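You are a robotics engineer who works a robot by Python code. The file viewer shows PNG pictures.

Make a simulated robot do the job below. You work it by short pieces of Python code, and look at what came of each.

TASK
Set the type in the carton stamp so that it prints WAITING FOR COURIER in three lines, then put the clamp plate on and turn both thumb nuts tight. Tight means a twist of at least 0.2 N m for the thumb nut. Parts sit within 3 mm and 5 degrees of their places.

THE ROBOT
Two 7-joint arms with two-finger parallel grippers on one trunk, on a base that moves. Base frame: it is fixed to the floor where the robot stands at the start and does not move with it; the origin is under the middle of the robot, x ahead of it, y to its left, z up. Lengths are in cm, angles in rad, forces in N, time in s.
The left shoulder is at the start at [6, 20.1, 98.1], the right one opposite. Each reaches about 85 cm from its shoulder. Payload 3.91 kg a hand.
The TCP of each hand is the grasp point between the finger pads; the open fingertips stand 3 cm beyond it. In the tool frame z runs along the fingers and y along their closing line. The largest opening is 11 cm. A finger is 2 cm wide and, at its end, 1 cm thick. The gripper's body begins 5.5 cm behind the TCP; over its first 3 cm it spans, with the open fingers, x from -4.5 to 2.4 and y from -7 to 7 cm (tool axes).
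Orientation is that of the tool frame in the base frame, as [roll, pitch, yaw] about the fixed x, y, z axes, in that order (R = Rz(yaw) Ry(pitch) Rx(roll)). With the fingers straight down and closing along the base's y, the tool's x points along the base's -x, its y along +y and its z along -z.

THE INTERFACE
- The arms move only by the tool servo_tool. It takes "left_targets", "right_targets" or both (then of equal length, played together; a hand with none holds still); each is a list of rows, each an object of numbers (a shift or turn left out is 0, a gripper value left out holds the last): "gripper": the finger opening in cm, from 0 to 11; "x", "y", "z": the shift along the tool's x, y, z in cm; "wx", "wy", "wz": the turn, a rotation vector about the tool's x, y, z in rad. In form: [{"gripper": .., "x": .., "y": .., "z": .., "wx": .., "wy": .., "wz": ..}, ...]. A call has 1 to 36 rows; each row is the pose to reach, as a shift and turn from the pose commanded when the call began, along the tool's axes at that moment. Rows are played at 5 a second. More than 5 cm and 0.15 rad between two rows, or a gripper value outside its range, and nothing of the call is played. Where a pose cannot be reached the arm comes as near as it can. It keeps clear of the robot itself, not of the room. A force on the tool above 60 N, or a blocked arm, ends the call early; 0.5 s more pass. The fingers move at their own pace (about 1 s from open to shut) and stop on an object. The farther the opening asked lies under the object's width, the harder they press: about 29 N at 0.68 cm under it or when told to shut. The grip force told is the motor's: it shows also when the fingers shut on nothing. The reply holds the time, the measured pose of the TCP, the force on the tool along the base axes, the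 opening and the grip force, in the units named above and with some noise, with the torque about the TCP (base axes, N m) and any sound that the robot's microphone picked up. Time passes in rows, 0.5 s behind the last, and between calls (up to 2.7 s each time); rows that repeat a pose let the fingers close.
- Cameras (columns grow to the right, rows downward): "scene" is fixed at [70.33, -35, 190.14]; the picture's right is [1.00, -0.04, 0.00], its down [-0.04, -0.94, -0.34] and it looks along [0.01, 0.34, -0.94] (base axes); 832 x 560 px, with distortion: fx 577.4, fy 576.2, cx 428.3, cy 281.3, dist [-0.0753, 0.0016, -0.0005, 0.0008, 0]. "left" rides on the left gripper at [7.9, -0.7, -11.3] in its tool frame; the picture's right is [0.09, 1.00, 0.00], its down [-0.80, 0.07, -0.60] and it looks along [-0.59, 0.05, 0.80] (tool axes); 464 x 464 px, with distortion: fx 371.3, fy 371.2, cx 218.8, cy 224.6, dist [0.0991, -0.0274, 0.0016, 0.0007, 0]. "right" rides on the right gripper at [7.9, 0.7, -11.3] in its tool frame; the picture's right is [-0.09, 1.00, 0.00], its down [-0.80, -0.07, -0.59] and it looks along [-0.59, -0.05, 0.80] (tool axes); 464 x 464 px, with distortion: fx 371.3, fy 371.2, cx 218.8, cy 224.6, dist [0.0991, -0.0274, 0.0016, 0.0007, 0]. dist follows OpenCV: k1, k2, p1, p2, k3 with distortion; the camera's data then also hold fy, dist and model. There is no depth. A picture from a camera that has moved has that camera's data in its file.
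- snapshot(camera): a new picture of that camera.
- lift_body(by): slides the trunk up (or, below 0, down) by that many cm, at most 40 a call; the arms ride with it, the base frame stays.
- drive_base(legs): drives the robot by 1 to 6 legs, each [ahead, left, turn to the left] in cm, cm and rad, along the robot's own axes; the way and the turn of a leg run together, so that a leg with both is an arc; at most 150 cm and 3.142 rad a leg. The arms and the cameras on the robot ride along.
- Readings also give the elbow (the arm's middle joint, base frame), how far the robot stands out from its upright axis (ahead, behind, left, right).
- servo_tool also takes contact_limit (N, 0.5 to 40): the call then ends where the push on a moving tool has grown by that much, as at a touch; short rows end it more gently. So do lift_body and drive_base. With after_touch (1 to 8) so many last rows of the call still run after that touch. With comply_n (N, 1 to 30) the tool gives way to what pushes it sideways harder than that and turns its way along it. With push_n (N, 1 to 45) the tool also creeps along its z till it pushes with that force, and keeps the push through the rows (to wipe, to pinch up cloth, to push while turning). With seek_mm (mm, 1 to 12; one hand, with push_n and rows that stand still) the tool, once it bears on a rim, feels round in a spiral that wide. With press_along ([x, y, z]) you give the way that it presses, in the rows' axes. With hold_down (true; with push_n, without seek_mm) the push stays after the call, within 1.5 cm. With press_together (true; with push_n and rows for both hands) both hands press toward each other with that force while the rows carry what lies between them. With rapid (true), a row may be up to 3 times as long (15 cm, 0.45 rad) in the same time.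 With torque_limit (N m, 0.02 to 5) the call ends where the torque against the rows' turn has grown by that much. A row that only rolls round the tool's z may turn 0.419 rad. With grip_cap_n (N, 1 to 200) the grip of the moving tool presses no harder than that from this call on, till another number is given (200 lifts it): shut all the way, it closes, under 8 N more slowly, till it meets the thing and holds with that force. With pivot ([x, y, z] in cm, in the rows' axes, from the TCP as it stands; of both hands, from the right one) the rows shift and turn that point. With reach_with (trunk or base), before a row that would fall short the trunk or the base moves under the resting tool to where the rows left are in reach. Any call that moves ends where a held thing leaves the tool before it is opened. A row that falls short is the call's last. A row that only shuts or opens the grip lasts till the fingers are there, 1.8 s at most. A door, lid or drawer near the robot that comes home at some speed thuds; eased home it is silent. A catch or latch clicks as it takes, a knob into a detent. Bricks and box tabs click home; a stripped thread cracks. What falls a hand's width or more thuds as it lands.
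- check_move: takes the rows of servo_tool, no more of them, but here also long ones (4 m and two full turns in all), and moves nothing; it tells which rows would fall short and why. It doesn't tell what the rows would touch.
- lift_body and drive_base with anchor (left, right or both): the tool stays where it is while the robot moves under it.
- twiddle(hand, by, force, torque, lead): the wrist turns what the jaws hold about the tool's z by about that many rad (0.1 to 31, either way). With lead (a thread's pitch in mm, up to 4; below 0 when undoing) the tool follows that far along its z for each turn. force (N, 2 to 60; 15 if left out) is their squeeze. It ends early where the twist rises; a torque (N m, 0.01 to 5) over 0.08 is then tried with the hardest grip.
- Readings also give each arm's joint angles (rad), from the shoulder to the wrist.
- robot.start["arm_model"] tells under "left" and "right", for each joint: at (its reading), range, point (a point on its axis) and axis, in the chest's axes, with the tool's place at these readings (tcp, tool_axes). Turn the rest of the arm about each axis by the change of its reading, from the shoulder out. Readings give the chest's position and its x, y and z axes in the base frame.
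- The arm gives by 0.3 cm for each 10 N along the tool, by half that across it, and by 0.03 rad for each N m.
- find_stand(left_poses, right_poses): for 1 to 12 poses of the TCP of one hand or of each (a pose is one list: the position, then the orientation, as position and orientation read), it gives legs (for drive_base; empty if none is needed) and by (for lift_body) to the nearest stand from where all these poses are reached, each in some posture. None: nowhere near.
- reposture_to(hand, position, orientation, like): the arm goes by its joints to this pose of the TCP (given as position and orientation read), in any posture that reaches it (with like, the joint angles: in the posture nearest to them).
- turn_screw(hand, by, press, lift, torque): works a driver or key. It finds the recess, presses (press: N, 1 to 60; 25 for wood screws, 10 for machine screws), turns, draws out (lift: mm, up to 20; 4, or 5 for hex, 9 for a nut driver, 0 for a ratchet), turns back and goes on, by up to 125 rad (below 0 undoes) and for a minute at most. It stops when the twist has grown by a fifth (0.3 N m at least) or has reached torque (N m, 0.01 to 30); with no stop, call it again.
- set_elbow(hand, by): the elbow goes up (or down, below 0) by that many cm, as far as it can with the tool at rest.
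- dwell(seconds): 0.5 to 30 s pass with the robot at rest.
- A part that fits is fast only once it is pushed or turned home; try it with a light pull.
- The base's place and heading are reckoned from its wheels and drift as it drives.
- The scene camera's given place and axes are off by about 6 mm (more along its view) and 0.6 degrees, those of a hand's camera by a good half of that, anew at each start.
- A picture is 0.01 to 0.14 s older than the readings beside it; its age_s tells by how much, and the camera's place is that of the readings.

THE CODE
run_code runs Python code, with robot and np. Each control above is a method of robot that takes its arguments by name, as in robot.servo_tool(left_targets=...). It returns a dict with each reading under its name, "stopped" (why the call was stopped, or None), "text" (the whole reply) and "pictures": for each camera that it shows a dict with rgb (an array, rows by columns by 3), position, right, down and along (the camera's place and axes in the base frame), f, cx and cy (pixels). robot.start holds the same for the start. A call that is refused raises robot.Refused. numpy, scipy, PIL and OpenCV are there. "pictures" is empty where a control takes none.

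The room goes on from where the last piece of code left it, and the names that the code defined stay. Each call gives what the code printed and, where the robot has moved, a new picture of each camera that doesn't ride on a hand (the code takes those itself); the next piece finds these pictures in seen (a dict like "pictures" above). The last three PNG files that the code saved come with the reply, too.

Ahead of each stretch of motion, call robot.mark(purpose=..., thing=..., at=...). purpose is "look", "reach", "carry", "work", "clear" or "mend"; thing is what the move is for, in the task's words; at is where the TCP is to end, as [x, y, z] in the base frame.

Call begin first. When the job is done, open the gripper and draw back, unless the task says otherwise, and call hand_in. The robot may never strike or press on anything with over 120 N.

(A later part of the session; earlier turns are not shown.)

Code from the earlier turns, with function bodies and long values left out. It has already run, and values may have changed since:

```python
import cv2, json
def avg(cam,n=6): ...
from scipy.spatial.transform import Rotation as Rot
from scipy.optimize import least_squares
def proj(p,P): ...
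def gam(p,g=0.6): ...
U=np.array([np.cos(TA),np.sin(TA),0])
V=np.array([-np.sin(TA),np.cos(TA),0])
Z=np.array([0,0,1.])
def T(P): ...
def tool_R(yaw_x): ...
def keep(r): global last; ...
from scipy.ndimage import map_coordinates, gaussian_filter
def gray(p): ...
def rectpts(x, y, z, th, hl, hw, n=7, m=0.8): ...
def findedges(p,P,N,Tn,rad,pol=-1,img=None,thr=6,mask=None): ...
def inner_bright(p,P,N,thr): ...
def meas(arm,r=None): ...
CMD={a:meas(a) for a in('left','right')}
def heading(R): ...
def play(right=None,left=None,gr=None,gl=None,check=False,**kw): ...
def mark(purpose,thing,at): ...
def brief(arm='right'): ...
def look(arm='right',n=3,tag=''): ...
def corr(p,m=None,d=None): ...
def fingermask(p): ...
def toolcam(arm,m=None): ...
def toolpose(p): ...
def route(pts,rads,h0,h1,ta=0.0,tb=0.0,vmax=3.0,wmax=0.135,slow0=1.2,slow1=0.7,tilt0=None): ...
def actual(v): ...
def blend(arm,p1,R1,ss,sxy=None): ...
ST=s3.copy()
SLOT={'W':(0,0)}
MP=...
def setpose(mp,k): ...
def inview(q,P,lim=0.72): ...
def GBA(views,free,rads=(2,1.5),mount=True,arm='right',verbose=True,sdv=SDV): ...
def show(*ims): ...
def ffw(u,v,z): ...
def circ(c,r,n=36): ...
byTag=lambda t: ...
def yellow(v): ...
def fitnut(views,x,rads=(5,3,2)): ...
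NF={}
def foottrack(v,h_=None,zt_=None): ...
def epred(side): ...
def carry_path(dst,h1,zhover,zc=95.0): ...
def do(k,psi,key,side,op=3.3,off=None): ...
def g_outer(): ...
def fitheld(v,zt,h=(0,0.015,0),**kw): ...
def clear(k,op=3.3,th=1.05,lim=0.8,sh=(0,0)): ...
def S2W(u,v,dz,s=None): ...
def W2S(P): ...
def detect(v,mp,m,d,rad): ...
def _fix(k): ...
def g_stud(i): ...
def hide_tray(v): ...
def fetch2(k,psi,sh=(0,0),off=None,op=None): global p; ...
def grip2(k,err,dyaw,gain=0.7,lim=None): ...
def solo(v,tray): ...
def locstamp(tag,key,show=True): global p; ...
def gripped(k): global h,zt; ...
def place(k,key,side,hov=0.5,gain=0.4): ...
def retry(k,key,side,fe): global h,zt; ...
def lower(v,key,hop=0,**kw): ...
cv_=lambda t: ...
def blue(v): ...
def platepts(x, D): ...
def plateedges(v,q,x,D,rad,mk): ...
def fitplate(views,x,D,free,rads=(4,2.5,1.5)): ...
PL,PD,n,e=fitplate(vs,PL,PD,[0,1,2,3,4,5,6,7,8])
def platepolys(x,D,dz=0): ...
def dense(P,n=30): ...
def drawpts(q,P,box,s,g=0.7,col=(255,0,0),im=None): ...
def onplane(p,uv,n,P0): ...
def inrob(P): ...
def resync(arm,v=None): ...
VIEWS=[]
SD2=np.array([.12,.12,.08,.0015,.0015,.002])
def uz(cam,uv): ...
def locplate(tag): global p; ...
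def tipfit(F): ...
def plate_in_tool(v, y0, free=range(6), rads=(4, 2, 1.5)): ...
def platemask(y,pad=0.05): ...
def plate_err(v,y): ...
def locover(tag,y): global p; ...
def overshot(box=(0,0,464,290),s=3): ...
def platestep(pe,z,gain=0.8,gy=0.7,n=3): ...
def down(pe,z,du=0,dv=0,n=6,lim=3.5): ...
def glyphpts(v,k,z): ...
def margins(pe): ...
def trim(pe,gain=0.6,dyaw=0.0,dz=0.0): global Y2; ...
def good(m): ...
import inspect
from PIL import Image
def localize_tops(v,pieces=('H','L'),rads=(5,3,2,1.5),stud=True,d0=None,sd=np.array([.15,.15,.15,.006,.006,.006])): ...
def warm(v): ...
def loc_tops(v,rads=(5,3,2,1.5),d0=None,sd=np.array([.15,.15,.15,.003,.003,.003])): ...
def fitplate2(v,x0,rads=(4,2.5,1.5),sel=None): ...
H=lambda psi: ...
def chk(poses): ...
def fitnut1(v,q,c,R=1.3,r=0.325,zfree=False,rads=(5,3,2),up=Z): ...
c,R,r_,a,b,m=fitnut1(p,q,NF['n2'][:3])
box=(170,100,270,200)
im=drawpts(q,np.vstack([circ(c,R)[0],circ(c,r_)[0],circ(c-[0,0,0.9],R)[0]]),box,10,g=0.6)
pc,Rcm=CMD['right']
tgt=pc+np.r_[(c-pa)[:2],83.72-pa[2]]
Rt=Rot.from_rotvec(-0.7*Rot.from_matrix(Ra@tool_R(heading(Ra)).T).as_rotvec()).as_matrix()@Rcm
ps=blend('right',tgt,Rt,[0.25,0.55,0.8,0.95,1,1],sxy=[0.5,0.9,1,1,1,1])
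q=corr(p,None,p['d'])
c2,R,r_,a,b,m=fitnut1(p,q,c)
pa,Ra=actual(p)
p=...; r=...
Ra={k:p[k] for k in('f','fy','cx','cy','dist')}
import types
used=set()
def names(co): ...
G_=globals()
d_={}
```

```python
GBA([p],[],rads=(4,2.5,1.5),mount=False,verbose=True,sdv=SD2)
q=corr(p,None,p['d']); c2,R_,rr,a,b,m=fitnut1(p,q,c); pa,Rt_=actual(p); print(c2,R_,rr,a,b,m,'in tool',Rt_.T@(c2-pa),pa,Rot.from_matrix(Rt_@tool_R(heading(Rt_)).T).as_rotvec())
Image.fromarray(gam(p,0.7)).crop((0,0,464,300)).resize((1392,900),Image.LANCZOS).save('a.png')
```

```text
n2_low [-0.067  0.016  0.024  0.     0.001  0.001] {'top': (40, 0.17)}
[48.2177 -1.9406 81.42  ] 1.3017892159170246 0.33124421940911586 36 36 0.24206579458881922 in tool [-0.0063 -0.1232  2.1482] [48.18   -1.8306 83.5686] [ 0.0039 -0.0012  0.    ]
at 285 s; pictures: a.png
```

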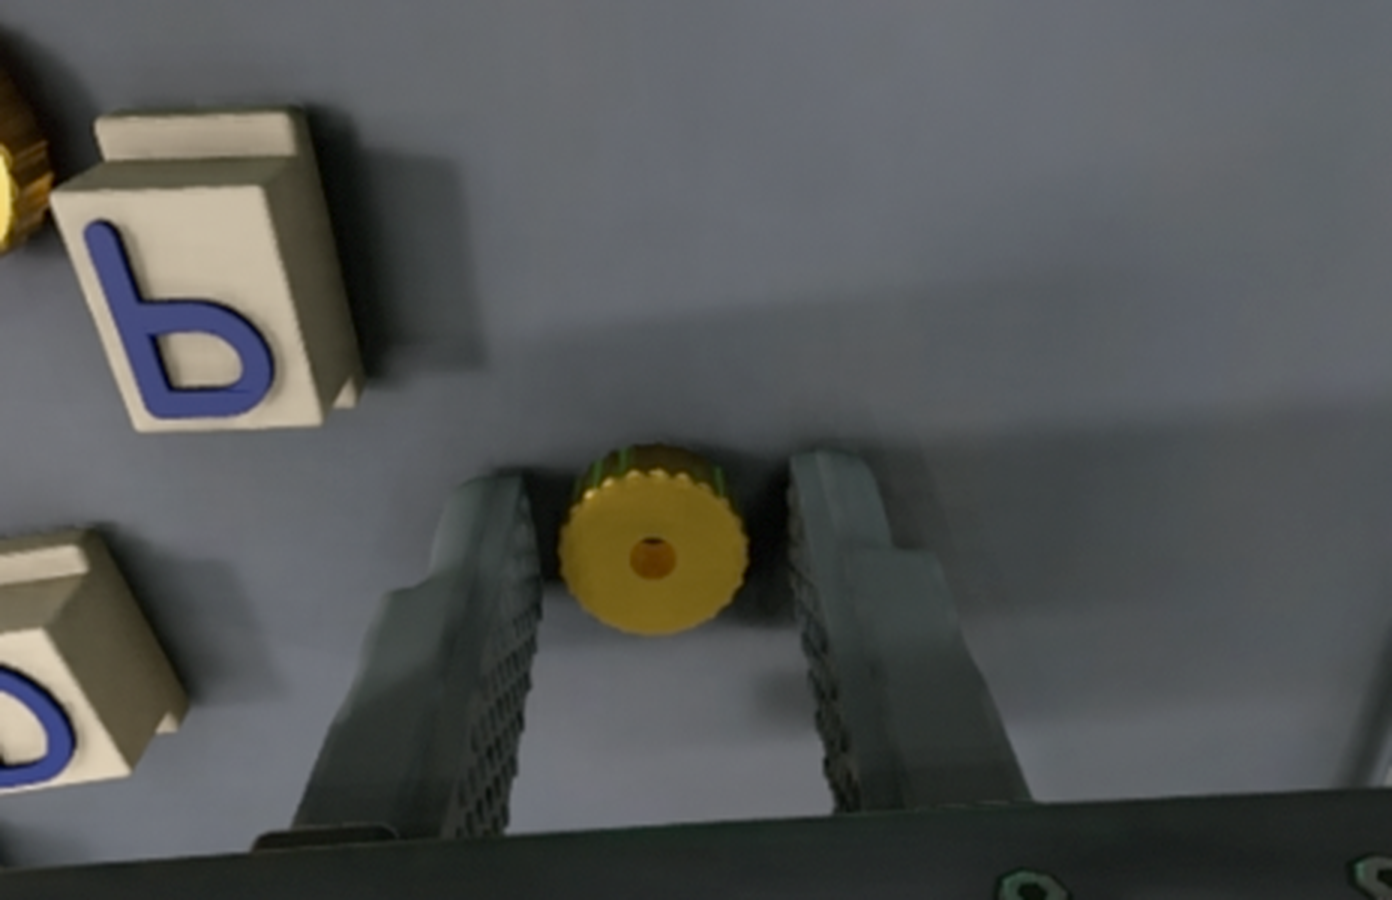

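```python
pc,Rcm=CMD['right']
t1=pc+np.array([0.01,-0.05,0.12])
r=play([(t1,Rcm),(t1,Rcm)],gr=[3.1,1.8]); brief()
p=look(tag='n2_grip'); p['pieces']=['P','D']; p['d']=VIEWS[-2]['d'].copy(); GBA([p],[],rads=(4,2.5,1.5),mount=False,verbose=True,sdv=SD2)
p['usemask']=False
q=corr(p,None,p['d']); c2,R_,rr,a,b,m=fitnut1(p,q,c2); pa,Rt_=actual(p); print(c2,R_,rr,a,b,m,'in tool',Rt_.T@(c2-pa),pa,Rot.from_matrix(Rt_@tool_R(heading(Rt_)).T).as_rotvec())
box=(170,130,270,230)
im=drawpts(q,np.vstack([circ(c2,R_)[0],circ(c2,rr)[0],circ(c2-[0,0,0.9],R_)[0]]),box,10,g=0.6); show(im)
```

```text
right t 285.5 T [-20.2    7.35  83.83] psi 0.2 err [-0.22  0.09  0.11] [0.0041 0.0004 0.0029] F [0.3, 0.3, 0.7] grip 2.29 15.5 q [-0.684, 0.771, -0.243, 2.269, -0.463, 0.311, 0.948] stopped None
n2_grip [0.076 0.064 0.018 0.    0.001 0.001] {'top': (41, 0.19)}
[48.18   -1.8276 81.42  ] 1.28122893543627 0.33239735819499777 31 36 0.1263427753120293 in tool [-0.0234  0.0028  2.3378] [48.1565 -1.8463 83.7577] [ 0.0045 -0.0006  0.    ]
at 286 s; pictures: scene, a.png
```

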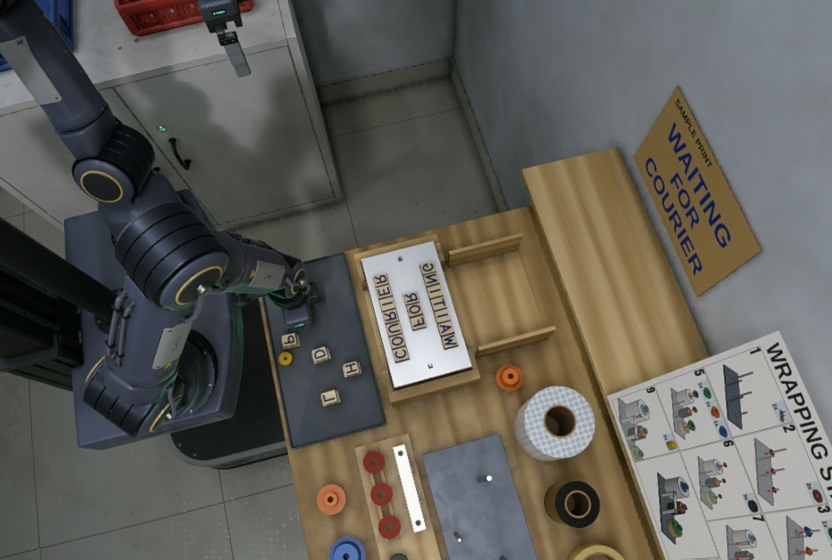

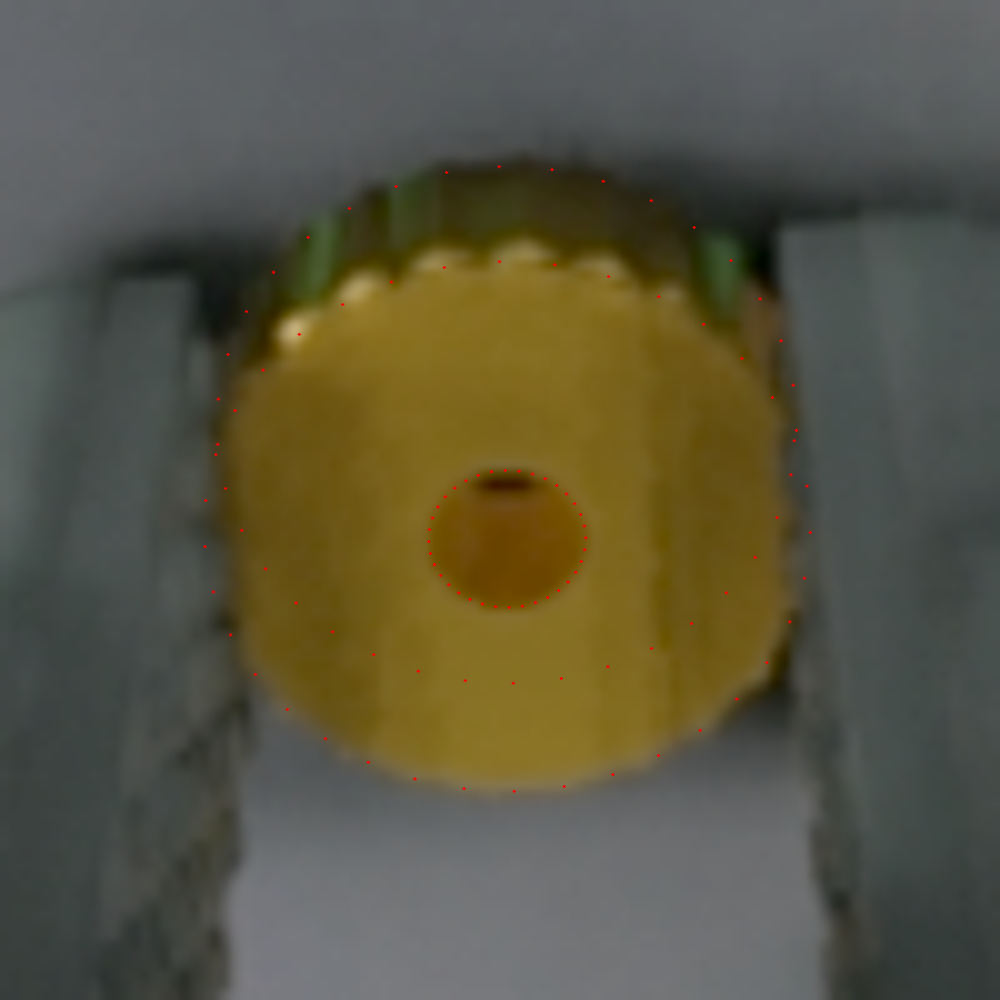

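```python
NT=Rt_.T@(c2-pa); print(NT)
SL=S2W(MP['bolt'][2],MP['bolt'][3],MP['bolt'][4]); SR=S2W(MP['bolt'][0],MP['bolt'][1],MP['bolt'][4]); print(SL,SR)
p0,R0=CMD['right']
hov=SL+np.array([0,0,3.23+0.6])+ffw(-0.18,-0.05,0)
ps=route([p0,np.r_[p0[:2],95.5],np.r_[hov[:2],95.8],hov],[(8,9),(6,2.6)],heading(R0),H(90),ta=2.0,tb=1.5)
print(len(ps),np.array([T(a)[0] for a,b in ps]).round(1)); chk(ps)
mark('carry','thumb nut',SL+[0,0,3.1])
r=play(ps,gr=[1.7]*len(ps)); brief()
p=look(tag='n2_over')
Image.fromarray(gam(p,0.8)).crop((0,0,464,300)).resize((1392,900),Image.LANCZOS).save('a.png')
```

```text
[-0.0234  0.0028  2.3378]
[67.2951  6.5601 88.949 ] [ 72.4115 -14.4559  88.949 ]
16 [[-20.    7.2  85.2]
 [-20.    7.2  87.2]
 [-19.8   7.3  89.7]
 [-19.    7.4  92. ]
 [-17.7   7.7  93.6]
 [-16.    8.   94.7]
 [-14.2   8.3  95.3]
 [-12.3   8.7  95.6]
 [-10.4   9.1  95.6]
 [ -8.4   9.4  95.7]
 [ -6.4   9.8  95.7]
 [ -4.1  10.3  95.7]
 [ -1.9  10.7  95.4]
 [ -0.2  11.   94.8]
 [  0.5  11.2  93.7]
 [  0.6  11.2  92.8]]
every row is in reach
right t 289.1 T [ 0.38 11.23 92.76] psi 89.9 err [-0.21 -0.01 -0.02] [ 0.0035  0.0025 -0.0009] F [0.0, -1.0, -1.1] grip 2.3 23.0 q [-0.255, 0.869, 0.227, 1.466, -0.569, 1.047, -0.806] stopped None
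at 289 s; pictures: scene, a.png
```

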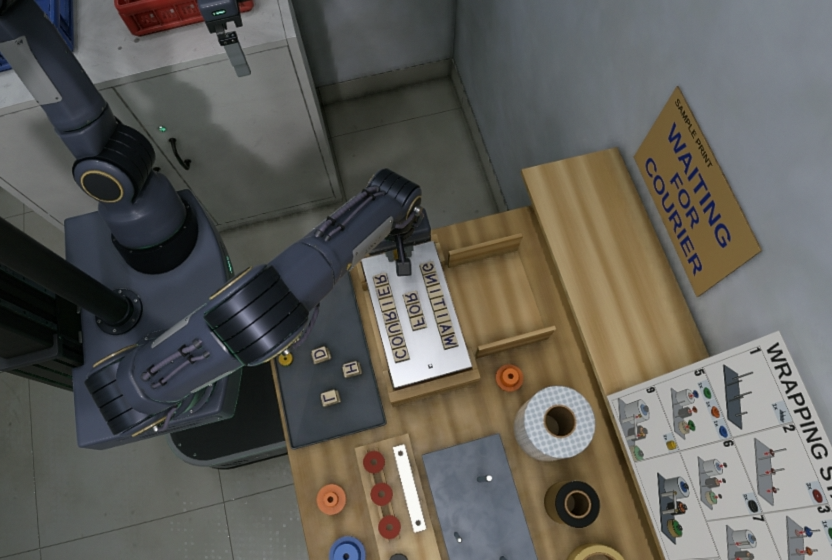

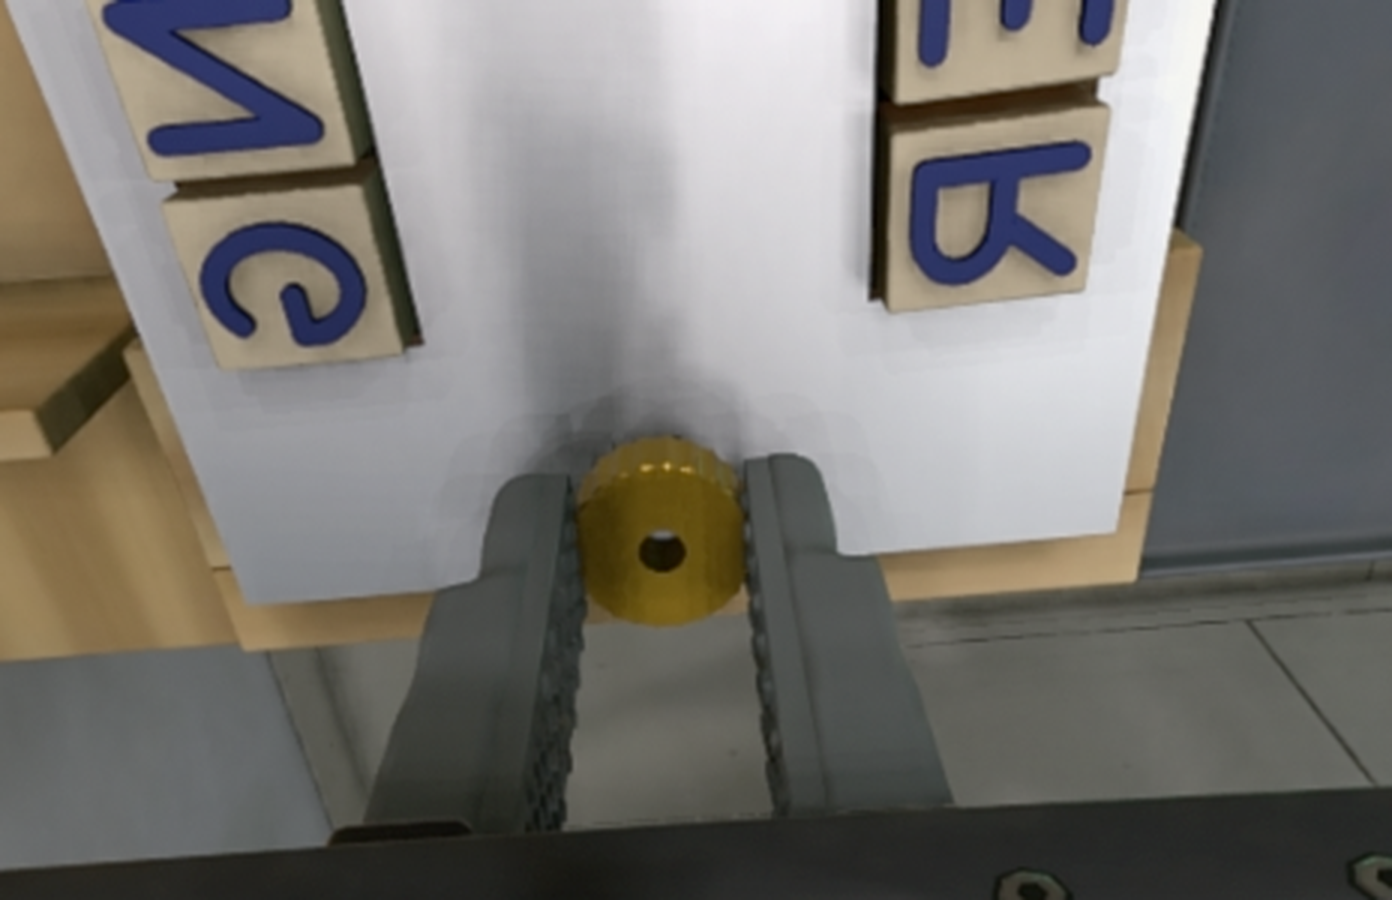

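```python
PLX=np.r_[S2W(0.0,0.01,0.52),ST[3]+0.0017]
def typeedges(v,q,rad,mk):
    P,N,Tn=[np.vstack(a) for a in zip(*[rectpts(*setpose(MP,k),1.3,1.1) for k in SLOT])]
    vis=inview(q,P); P,N,Tn=P[vis],N[vis],Tn[vis]
    if not len(P): return P,P[:,:2],P[:,:2]
    e,n,ok,w=findedges(q,P,N,Tn,rad,pol=-1,thr=20,mask=mk); ok&=inner_bright(q,P,N,60)
    a=e+1.8*n; ok&=map_coordinates(gray(v),[a[:,1],a[:,0]],order=1)<95
    e=e-MP['bias'][0]*n
    rgb=v['rgb'].astype(float)
    e2,n2_,ok2,w=findedges(q,P,N,Tn,rad,pol=1,img=rgb[...,2],thr=12,mask=mk); ok2&=inner_bright(q,P,N,60)&~ok
    a=e2+2.2*n2_; ok2&=map_coordinates(warm(v),[a[:,1],a[:,0]],order=1)<10
    return np.vstack([P[ok],P[ok2]]),np.vstack([e[ok],e2[ok2]]),np.vstack([n[ok],n2_[ok2]])
def plateouter(v,q,x,rad,mk):
    P,N,Tn=platepts(x,PD); L=W2S(P); e,n,ok=plateedges(v,q,x,PD,rad,mk)
    ok&=((np.abs(L[:,0])>7)|(np.abs(L[:,1])>12.5))&(((q['position']-P)*N).sum(1)<-0.5)
    return ok,e[ok],n[ok]
def locend(v,rads=(5,3,2,1.5),d0=None,sd=SD2,psd=(0.03,0.04,0.05,0.002),nut=None):
    y=np.r_[np.zeros(6) if d0 is None else d0,np.zeros(4)]; mk=fingermask(v)
    if nut is not None:
        m=np.zeros((464,464),np.uint8); tq=toolcam('right')
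        cv2.fillConvexPoly(m,cv2.convexHull(proj(tq,np.vstack([circ(nut,1.5)[0],circ(nut+[0,0,0.95],1.5)[0]])).round().astype(np.int32)),1); mk=mk|(m>0)
    for rad in rads:
        q=corr(v,None,y[:6]); P,e,n=typeedges(v,q,rad,mk); ok,e2,n2_=plateouter(v,q,PLX+y[6:],rad,mk)
        def f(y):
            q=corr(v,None,y[:6])
            return np.r_[((proj(q,P)-e)*n).sum(1),((proj(q,platepts(PLX+y[6:],PD)[0][ok])-e2)*n2_).sum(1),y[:6]/sd*0.7,y[6:]/np.array(psd)*0.7]
        o=least_squares(f,y,loss='soft_l1',f_scale=0.5); y=o.x
    v['d']=y[:6]; v['pts']=np.vstack([P,platepts(PLX+y[6:],PD)[0][ok]])
    return y,len(P),ok.sum(),np.median(np.abs(o.fun[:-10]))
def nut_in_tool(v,z=None,c0=None):
    tq=toolcam('right'); tq.update({k:v[k] for k in('rgb',)}); c=np.array(NT if c0 is None else c0,float); R,r=1.3,0.331
    if z is not None: c[2]=z
    for rad in (4,2.5,1.5):
        P,N,Tn=circ(c,R); e1,n1_,ok1,w=findedges(tq,P,N,Tn,rad,img=yellow(v),thr=6); ok1&=N[:,0]<-0.5
        P,N,Tn=circ(c,r); e2,n2_,ok2,w=findedges(tq,P,N,Tn,rad,pol=1,img=yellow(v),thr=5)
        o=least_squares(lambda x:np.r_[((proj(tq,circ(np.r_[x[:2],c[2]],1.3)[0])-e1)*n1_).sum(1)[ok1],((proj(tq,circ(np.r_[x[:2],c[2]],x[2])[0])-e2)*n2_).sum(1)[ok2]],np.r_[c[:2],r],loss='cauchy',f_scale=0.5); c[:2]=o.x[:2]; r=o.x[2]
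    return c,r,ok1.sum(),ok2.sum(),np.median(np.abs(o.fun))
print(nut_in_tool(byTag['n2_grip'] if isinstance(byTag,dict) and 'n2_grip' in byTag else VIEWS[-2])); res=nut_in_tool(p); print(res); NTc=res[0]
print(locend(p,nut=NTc))
def nuterr(v,S,nt):
    pa,Rt=actual(v); b=pa+Rt@(nt+[0,0,0.89]); e=b-S
    print('nut bottom - stud top: u %.3f v %.3f z %.3f'%(e@U,e@V,e[2]),'tilt',Rot.from_matrix(Rt@tool_R(heading(Rt)).T).as_rotvec().round(4)); return e
e=nuterr(p,SL,NTc)
q=corr(p,None,p['d']); box=(0,0,464,230)
im=drawpts(q,p['pts'],box,3,g=0.8); im=drawpts(q,platepts(PLX,PD)[0][-24:],box,3,im=im,col=(0,255,0)); show(im)
```

```text
(array([-0.019 ,  0.0055,  2.3378]), np.float64(0.31675131942473517), np.int64(12), np.int64(29), np.float64(0.12035387025399415))
(array([-0.013 ,  0.002 ,  2.3378]), np.float64(0.3205903456272729), np.int64(9), np.int64(36), np.float64(0.15968113922901175))
(array([-0.0333,  0.0252,  0.0519,  0.    ,  0.001 , -0.0009, -0.0169,  0.0257,  0.017 , -0.0003]), 81, np.int64(41), np.float64(0.12895124247240244))
nut bottom - stud top: u -0.065 v 0.258 z 0.565 tilt [0.0034 0.0031 0.    ]
at 289 s; pictures: a.png
```

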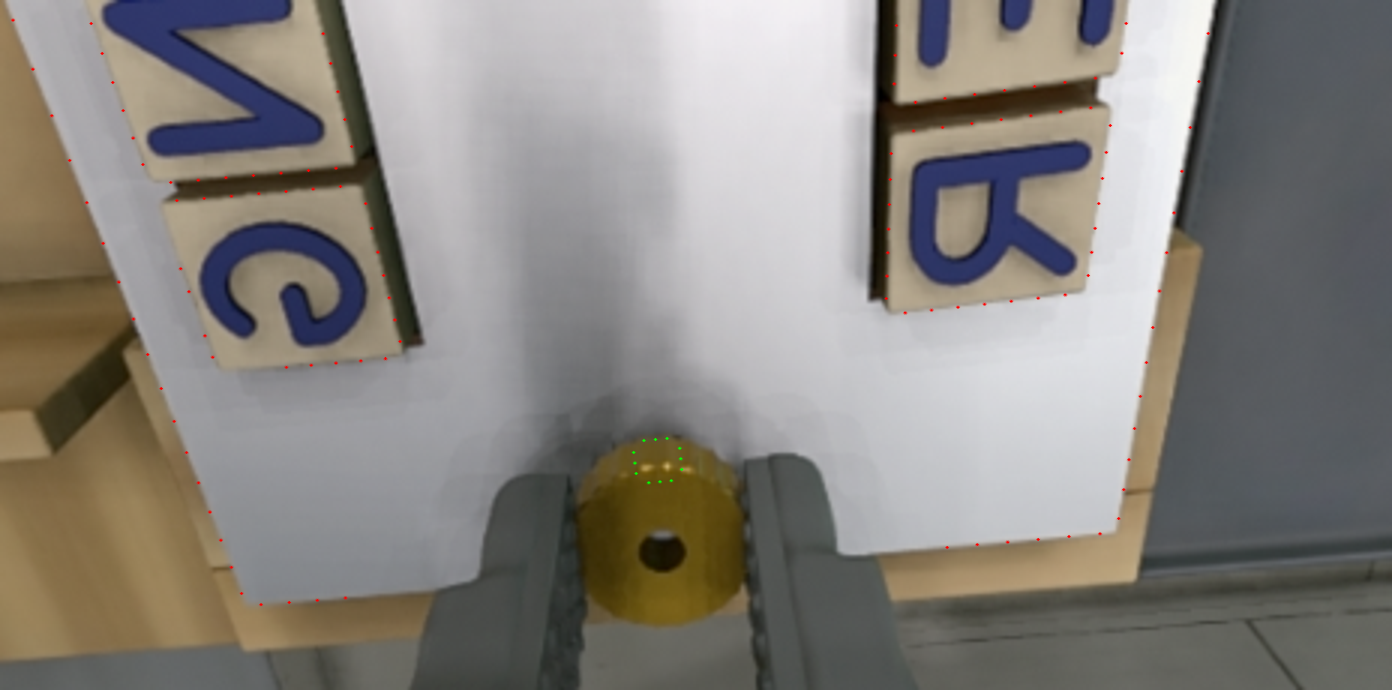

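```python
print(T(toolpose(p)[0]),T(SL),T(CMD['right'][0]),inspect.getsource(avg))
p=look(tag='n2_over2',n=5); print(T(toolpose(p)[0]),T(meas('right')[0]))
res=nut_in_tool(p); NTc=res[0]; print(res)
print(locend(p,nut=NTc)); e=nuterr(p,SL,NTc)
```

```text
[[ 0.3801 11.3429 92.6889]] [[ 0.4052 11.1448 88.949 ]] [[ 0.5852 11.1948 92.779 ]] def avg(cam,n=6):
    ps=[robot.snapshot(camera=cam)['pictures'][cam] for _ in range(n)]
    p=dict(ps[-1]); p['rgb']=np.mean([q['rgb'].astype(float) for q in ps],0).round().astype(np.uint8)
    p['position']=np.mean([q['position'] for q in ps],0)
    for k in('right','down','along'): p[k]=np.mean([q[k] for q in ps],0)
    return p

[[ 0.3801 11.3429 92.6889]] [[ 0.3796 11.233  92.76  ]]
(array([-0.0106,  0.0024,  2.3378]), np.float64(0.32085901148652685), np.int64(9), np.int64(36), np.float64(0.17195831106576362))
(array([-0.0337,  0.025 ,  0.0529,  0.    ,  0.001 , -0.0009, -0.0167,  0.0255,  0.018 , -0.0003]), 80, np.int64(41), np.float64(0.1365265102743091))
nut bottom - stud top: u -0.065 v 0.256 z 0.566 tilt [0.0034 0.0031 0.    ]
at 289 s; pictures: none, as the robot has not moved
```

```python
pc,Rcm=CMD['right']
t1=pc-np.array([e[0],e[1],0])*0.85+np.array([0,0,-0.33])
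mark('carry','thumb nut',SL+[0,0,3.1])
r=play(blend('right',t1,Rcm,[.5,1,1],sxy=[.8,1,1])); brief()
p=look(tag='n2_over3'); NTc=nut_in_tool(p)[0]; print(NTc,locend(p,nut=NTc)); e=nuterr(p,SL,NTc)
```

```text
right t 289.8 T [ 0.41 11.09 92.49] psi 89.9 err [-0.25  0.06  0.04] [ 0.0067  0.0022 -0.0019] F [0.3, 0.1, -0.7] grip 2.3 22.9 q [-0.25, 0.869, 0.225, 1.47, -0.571, 1.04, -0.808] stopped None
[-0.0141  0.0046  2.3378] (array([ 0.0339, -0.053 ,  0.0211, -0.0007,  0.0006, -0.0005, -0.0143,  0.035 ,  0.017 , -0.0002]), 82, np.int64(41), np.float64(0.1051463267871429))
nut bottom - stud top: u -0.004 v 0.017 z 0.359 tilt [0.0065 0.0023 0.    ]
at 290 s; pictures: scene
```

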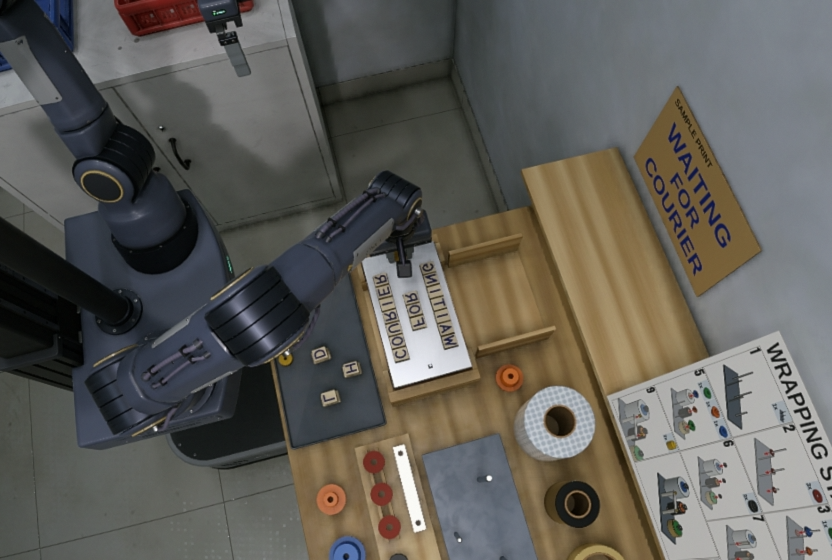

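```python
pc,Rcm=CMD['right']; C_L=pc.copy()
ps=[(pc-np.array([0,0,z]),Rcm) for z in (0.2,0.36,0.48,0.58,0.68,0.78,0.88,0.98)]
mark('carry','thumb nut',SL+[0,0,2.9])
r=play(ps,contact_limit=3); brief(); print(r['text'])
p=look(tag='n2_on'); NTc=nut_in_tool(p)[0]; print(NTc,locend(p,nut=NTc)); e=nuterr(p,SL,NTc)
Image.fromarray(gam(p,0.8)).crop((130,100,310,240)).resize((1260,980),Image.LANCZOS).save('a.png')
```

```text
right t 291.5 T [ 0.48 10.97 91.61] psi 90.0 err [0. 0. 0.] [0. 0. 0.] F [1.0, 0.4, -0.1] grip 2.3 22.0 q [-0.246, 0.883, 0.22, 1.471, -0.576, 1.025, -0.806] stopped stopped in row 6 (right hand): the force on the tool changed by as much as was asked; the commanded pose now lies on the row's line, as far along as the tool got
clock: 291.5
left_position: [43.96, 29.9, 123.98]
left_orientation: [-3.142, -0.001, -2.908]
left_force: [-0.3, -0.5, 0.1]
left_torque: [0.01, -0.02, 0.03]
left_grip_width: 11.01
left_finger_force: 0.0
left_joint angles: [-0.278, -0.07, 0.017, 1.503, -0.342, 1.801, 0.232]
left_elbow: [13.41, 29.78, 137.54]
right_position: [67.41, 6.41, 91.61]
right_orientation: [3.139, 0.006, -1.339]
right_force: [1.0, 0.4, -0.1]
right_torque: [0.0, 0.04, -0.02]
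right_grip_width: 2.3
right_finger_force: 22.0
right_joint angles: [-0.246, 0.883, 0.22, 1.471, -0.576, 1.025, -0.806]
right_elbow: [52.77, -16.49, 128.77]
right joints allow a turn about the tool's z of: [4.887, -2.443]
trunk travel left (down, up): [-50.5, 8.5]
robot x, y, heading: [17.54, -2.64, 0.234]
stands out: [56.4, 28.7, 39.4, 28.7]
chest position: [17.5, -2.49, 106.01]
chest axes: [[0.9727, 0.2319, -0.0019], [-0.2319, 0.9727, -0.0006], [0.0017, 0.001, 1.0]]
stopped in row 6 (right hand): the force on the tool changed by as much as was asked; the commanded pose now lies on the row's line, as far along as the tool got
[-0.0137  0.0068  2.3378] (array([-0.0922,  0.0083,  0.1049,  0.0001,  0.0007, -0.0006, -0.0192,  0.0235,  0.0152, -0.0002]), 79, np.int64(42), np.float64(0.13508322207461346))
nut bottom - stud top: u 0.005 v -0.006 z -0.426 tilt [0.0024 0.0056 0.    ]
at 291 s; pictures: scene, a.png
```

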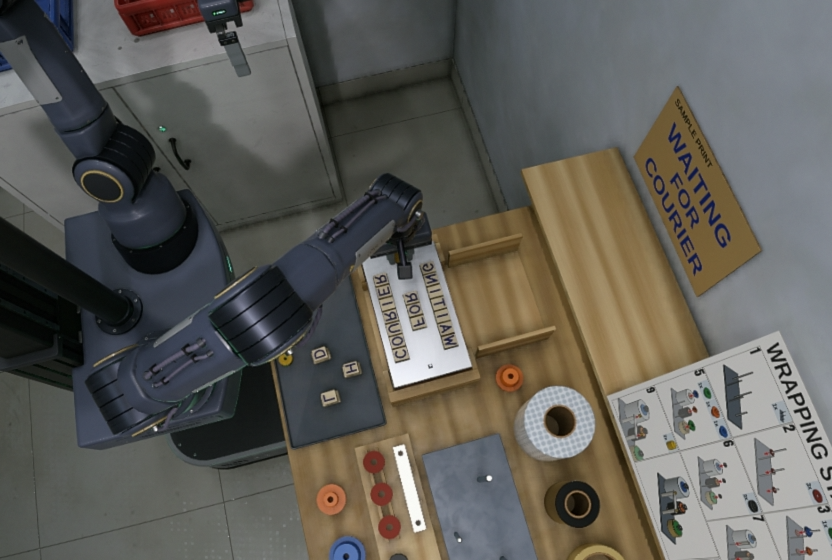

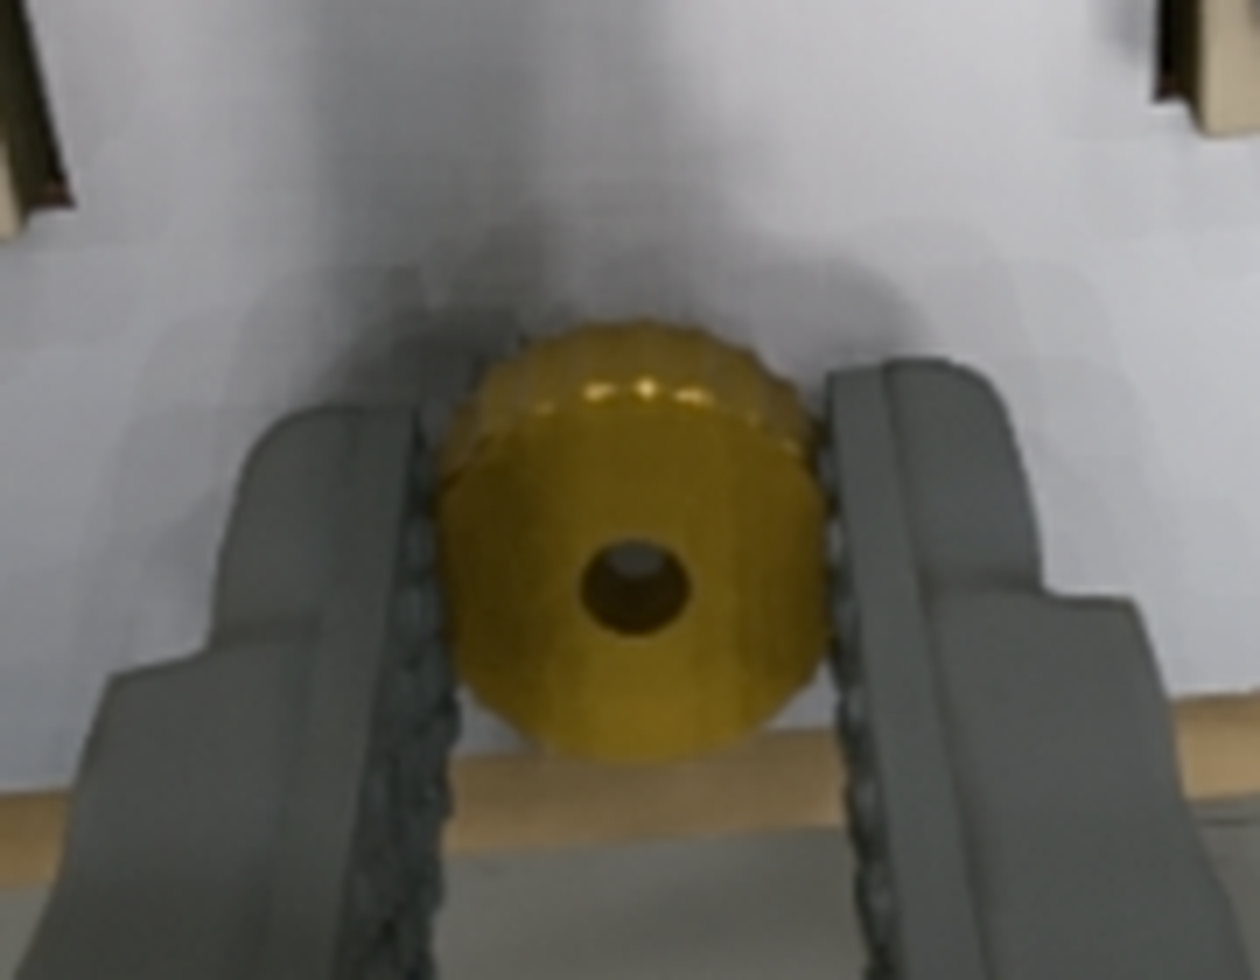

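```python
mark('work','thumb nut',SL+[0,0,2.6])
angs=np.cumsum([0.15,0.3]+[0.4]*9+[0.3,0.15])
r=keep(robot.servo_tool(right_targets=[{'wz':float(a)} for a in angs],push_n=3,torque_limit=0.15)); CMD['right']=meas('right'); brief(); print(r['text'][-900:])
p=look(tag='n2_turn1'); NTc=nut_in_tool(p)[0]; print(NTc,locend(p,nut=NTc)); e=nuterr(p,SL,NTc)
Image.fromarray(gam(p,0.8)).crop((0,0,464,300)).resize((1392,900),Image.LANCZOS).save('a.png')
```

```text
right t 294.8 T [ 0.56 11.11 91.65] psi -167.9 err [0. 0. 0.] [0. 0. 0.] F [0.2, -0.3, 3.9] grip 2.3 22.1 q [-0.888, 1.061, -0.84, 1.471, 0.466, 0.984, 2.981] stopped None
ion: [43.93, 29.92, 123.98]
left_orientation: [-3.142, -0.001, -2.908]
left_force: [0.5, -0.1, -0.2]
left_torque: [-0.03, -0.01, 0.0]
left_grip_width: 11.01
left_finger_force: 0.0
left_joint angles: [-0.276, -0.07, 0.017, 1.503, -0.342, 1.801, 0.232]
left_elbow: [13.41, 29.78, 137.54]
right_position: [67.45, 6.56, 91.65]
right_orientation: [-3.139, -0.004, 0.443]
right_force: [0.2, -0.3, 3.9]
right_torque: [0.04, 0.01, -0.01]
right_grip_width: 2.3
right_finger_force: 22.1
right_joint angles: [-0.888, 1.061, -0.84, 1.471, 0.466, 0.984, 2.981]
right_elbow: [42.0, -0.92, 129.49]
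right joints allow a turn about the tool's z of: [0.349, -6.283]
trunk travel left (down, up): [-50.5, 8.5]
robot x, y, heading: [17.54, -2.64, 0.234]
stands out: [61.0, 28.7, 39.4, 29.8]
chest position: [17.44, -2.48, 106.02]
chest axes: [[0.9728, 0.2318, -0.0013], [-0.2318, 0.9728, -0.0009], [0.0011, 0.0012, 1.0]]
[0.0052 0.0055 2.3378] (array([-0.0034,  0.1014,  0.0295,  0.0004, -0.0002, -0.0005, -0.0036,  0.0594,  0.0033,  0.0003]), 113, np.int64(10), np.float64(0.18985751555284802))
nut bottom - stud top: u 0.034 v 0.015 z -0.507 tilt [ 0.0056 -0.0019  0.    ]
at 295 s; pictures: scene, a.png
```

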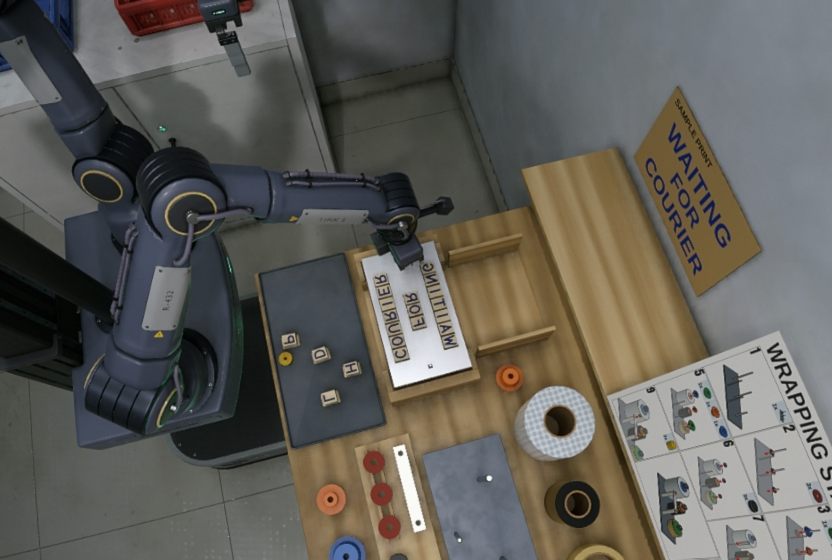

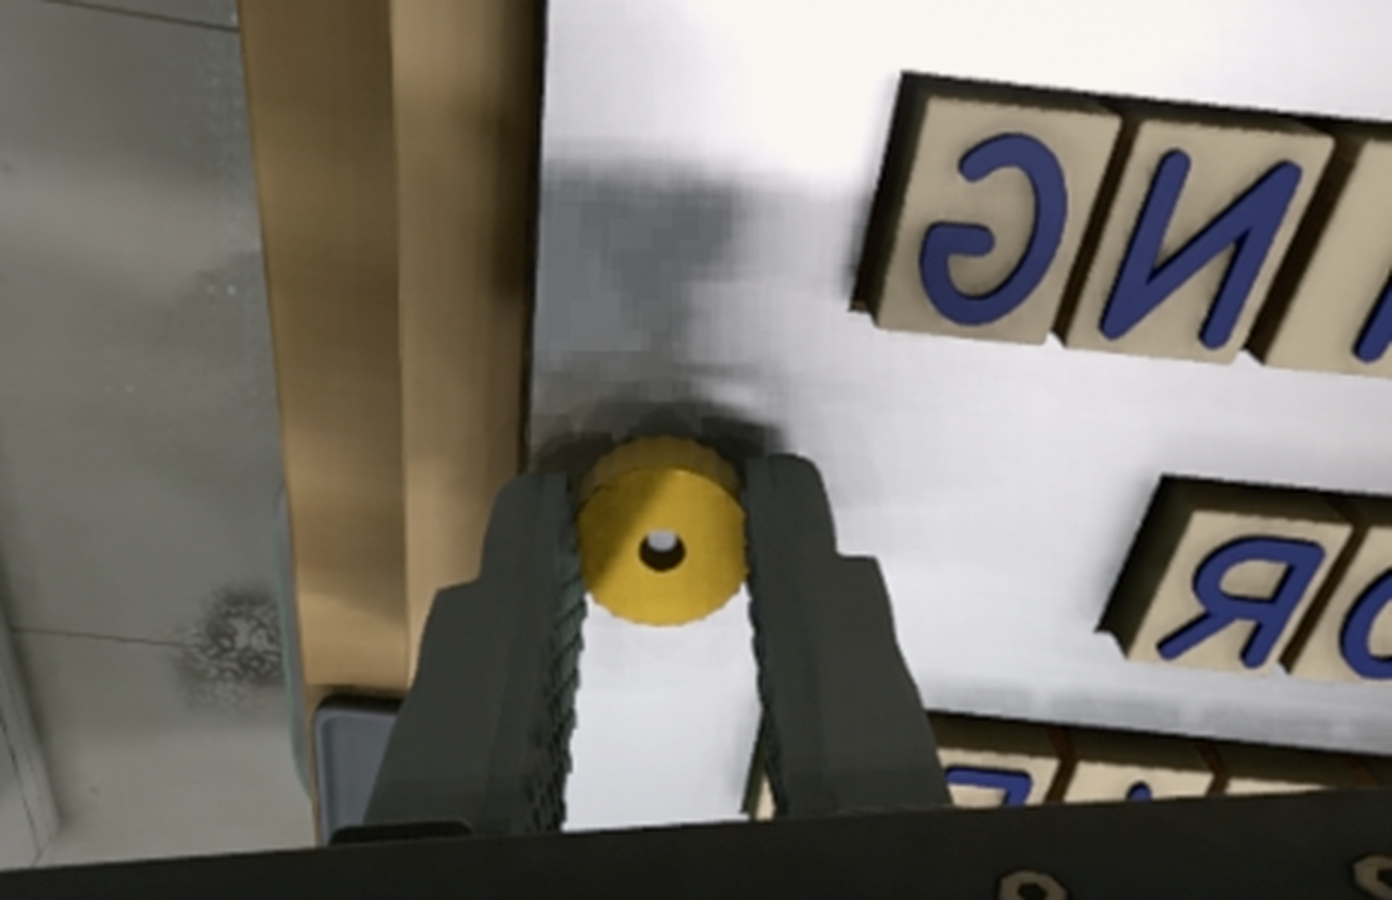

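```python
mark('work','thumb nut',SL+[0,0,2.3])
r=keep(robot.twiddle(hand='right',by=15,force=15,torque=0.3,lead=1.0)); CMD['right']=meas('right'); brief(); print(r['text'])
p=look(tag='n2_tw1'); print(locend(p,nut=NTc)); e=nuterr(p,SL,NTc)
Image.fromarray(gam(p,0.8)).crop((0,0,464,300)).resize((1392,900),Image.LANCZOS).save('a.png')
```

```text
right t 349.3 T [ 0.52 11.   91.49] psi -128.4 err [0. 0. 0.] [0. 0. 0.] F [0.2, 0.4, 0.0] grip 3.61 0.1 q [-0.82, 1.004, -0.71, 1.482, 0.333, 0.937, 2.377] stopped None
clock: 349.3
left_position: [43.94, 29.92, 123.98]
left_orientation: [-3.142, -0.001, -2.908]
left_force: [-0.8, -0.2, 0.5]
left_mean force: [0.22, 0.1, -0.15]
left_torque: [0.04, 0.03, 0.02]
left_grip_width: 11.01
left_finger_force: 0.1
left_joint angles: [-0.278, -0.07, 0.017, 1.503, -0.342, 1.801, 0.232]
left_elbow: [13.41, 29.78, 137.54]
right_position: [67.44, 6.45, 91.49]
right_orientation: [-3.135, -0.014, 1.132]
right_force: [0.2, 0.4, 0.0]
right_mean force: [0.69, -0.02, -0.32]
right_torque: [0.0, -0.01, 0.04]
right_grip_width: 3.61
right_finger_force: 0.1
right_joint angles: [-0.82, 1.004, -0.71, 1.482, 0.333, 0.937, 2.377]
right_elbow: [43.59, -3.29, 130.33]
trunk travel left (down, up): [-50.5, 8.5]
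robot x, y, heading: [17.54, -2.64, 0.234]
stands out: [58.6, 28.7, 39.4, 29.8]
chest position: [17.46, -2.47, 106.01]
chest axes: [[0.9727, 0.2319, -0.0016], [-0.2319, 0.9727, -0.0009], [0.0013, 0.0012, 1.0]]
fingers rolled: 14.992
strokes: 6
(array([-0.1379,  0.0483, -0.0651,  0.0002, -0.0001,  0.0014,  0.0106,  0.0042,  0.0033,  0.0013]), 91, np.int64(19), np.float64(0.17188767793562698))
nut bottom - stud top: u -0.012 v 0.040 z -0.703 tilt [ 0.017  -0.0018  0.    ]
at 349 s; pictures: scene, a.png
```

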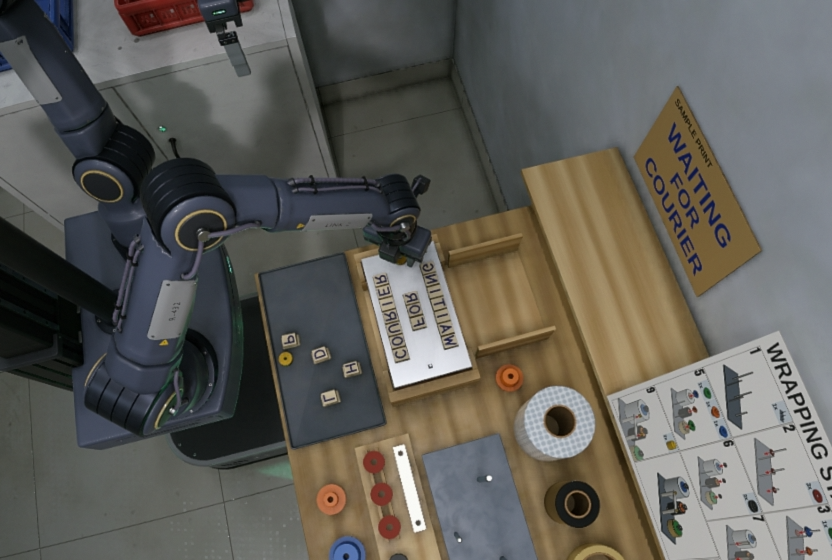

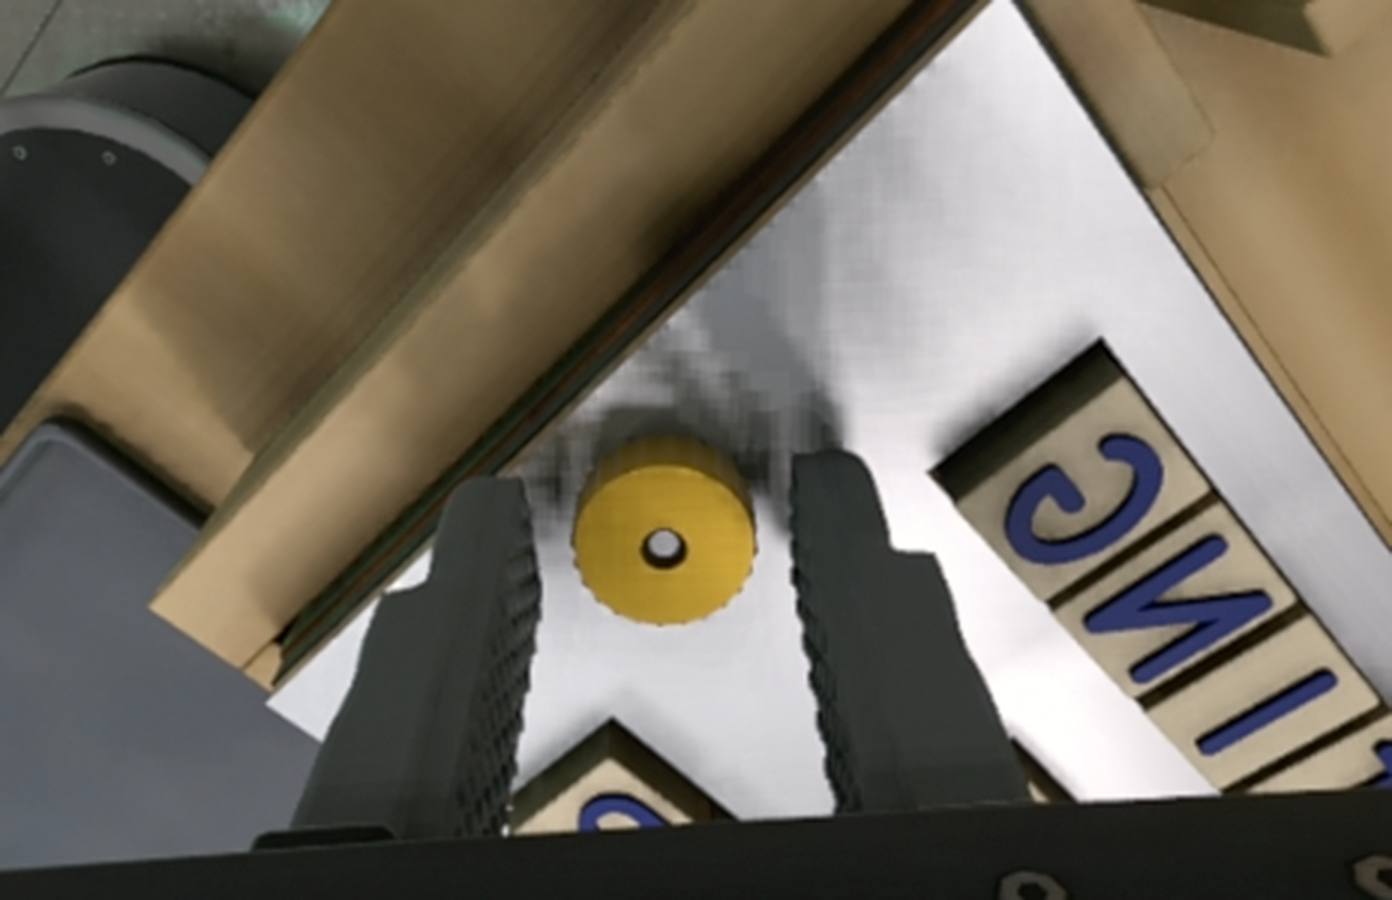

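```python
def nutheight(v,S,z0,rads=(5,3,2)):
    q=corr(v,None,v['d']); z=z0; r=0.33; R=1.3; dxy=np.zeros(2)
    for rad in rads:
        c=np.r_[S[:2]+dxy,z]
        P,N,Tn=circ(c,R); e1,n1_,ok1,w=findedges(q,P,N,Tn,rad,img=yellow(v),thr=8); ok1&=((q['position']-P)*N).sum(1)<0
        P,N,Tn=circ(c,r); e2,n2_,ok2,w=findedges(q,P,N,Tn,min(rad,2.5),pol=1,img=yellow(v),thr=8)
        def f(x):
            c=np.r_[S[:2]+x[3:],x[0]]
            return np.r_[((proj(q,circ(c,x[1])[0])-e1)*n1_).sum(1)[ok1],((proj(q,circ(c,x[2])[0])-e2)*n2_).sum(1)[ok2],x[3:]/0.004]
        o=least_squares(f,np.r_[z,R,r,dxy],loss='cauchy',f_scale=0.5); z,R,r=o.x[:3]; dxy=o.x[3:]
    print('nut top over face %.3f  R %.3f r %.3f'%(z-ST[2],R,r),dxy.round(3),ok1.sum(),ok2.sum(),np.median(np.abs(o.fun)).round(2),'| fingertips over face %.3f'%(actual(v)[0][2]-3-ST[2])); return z
for t in VIEWS[-3:]: nutheight(t,SL,ST[2]+1.7)
q=corr(p,None,p['d']); box=(190,150,255,215)
im=drawpts(q,circ(SL,0.2,20)[0],box,14,g=0.8); show(im)
```

```text
nut top over face 1.907  R 1.265 r 0.319 [0.008 0.   ] 15 36 0.12 | fingertips over face 1.245
nut top over face 1.786  R 1.267 r 0.313 [-0.     0.001] 16 36 0.15 | fingertips over face 1.165
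nut top over face 1.582  R 1.268 r 0.311 [-0.001  0.   ] 20 36 0.12 | fingertips over face 0.968
at 349 s; pictures: a.png
```

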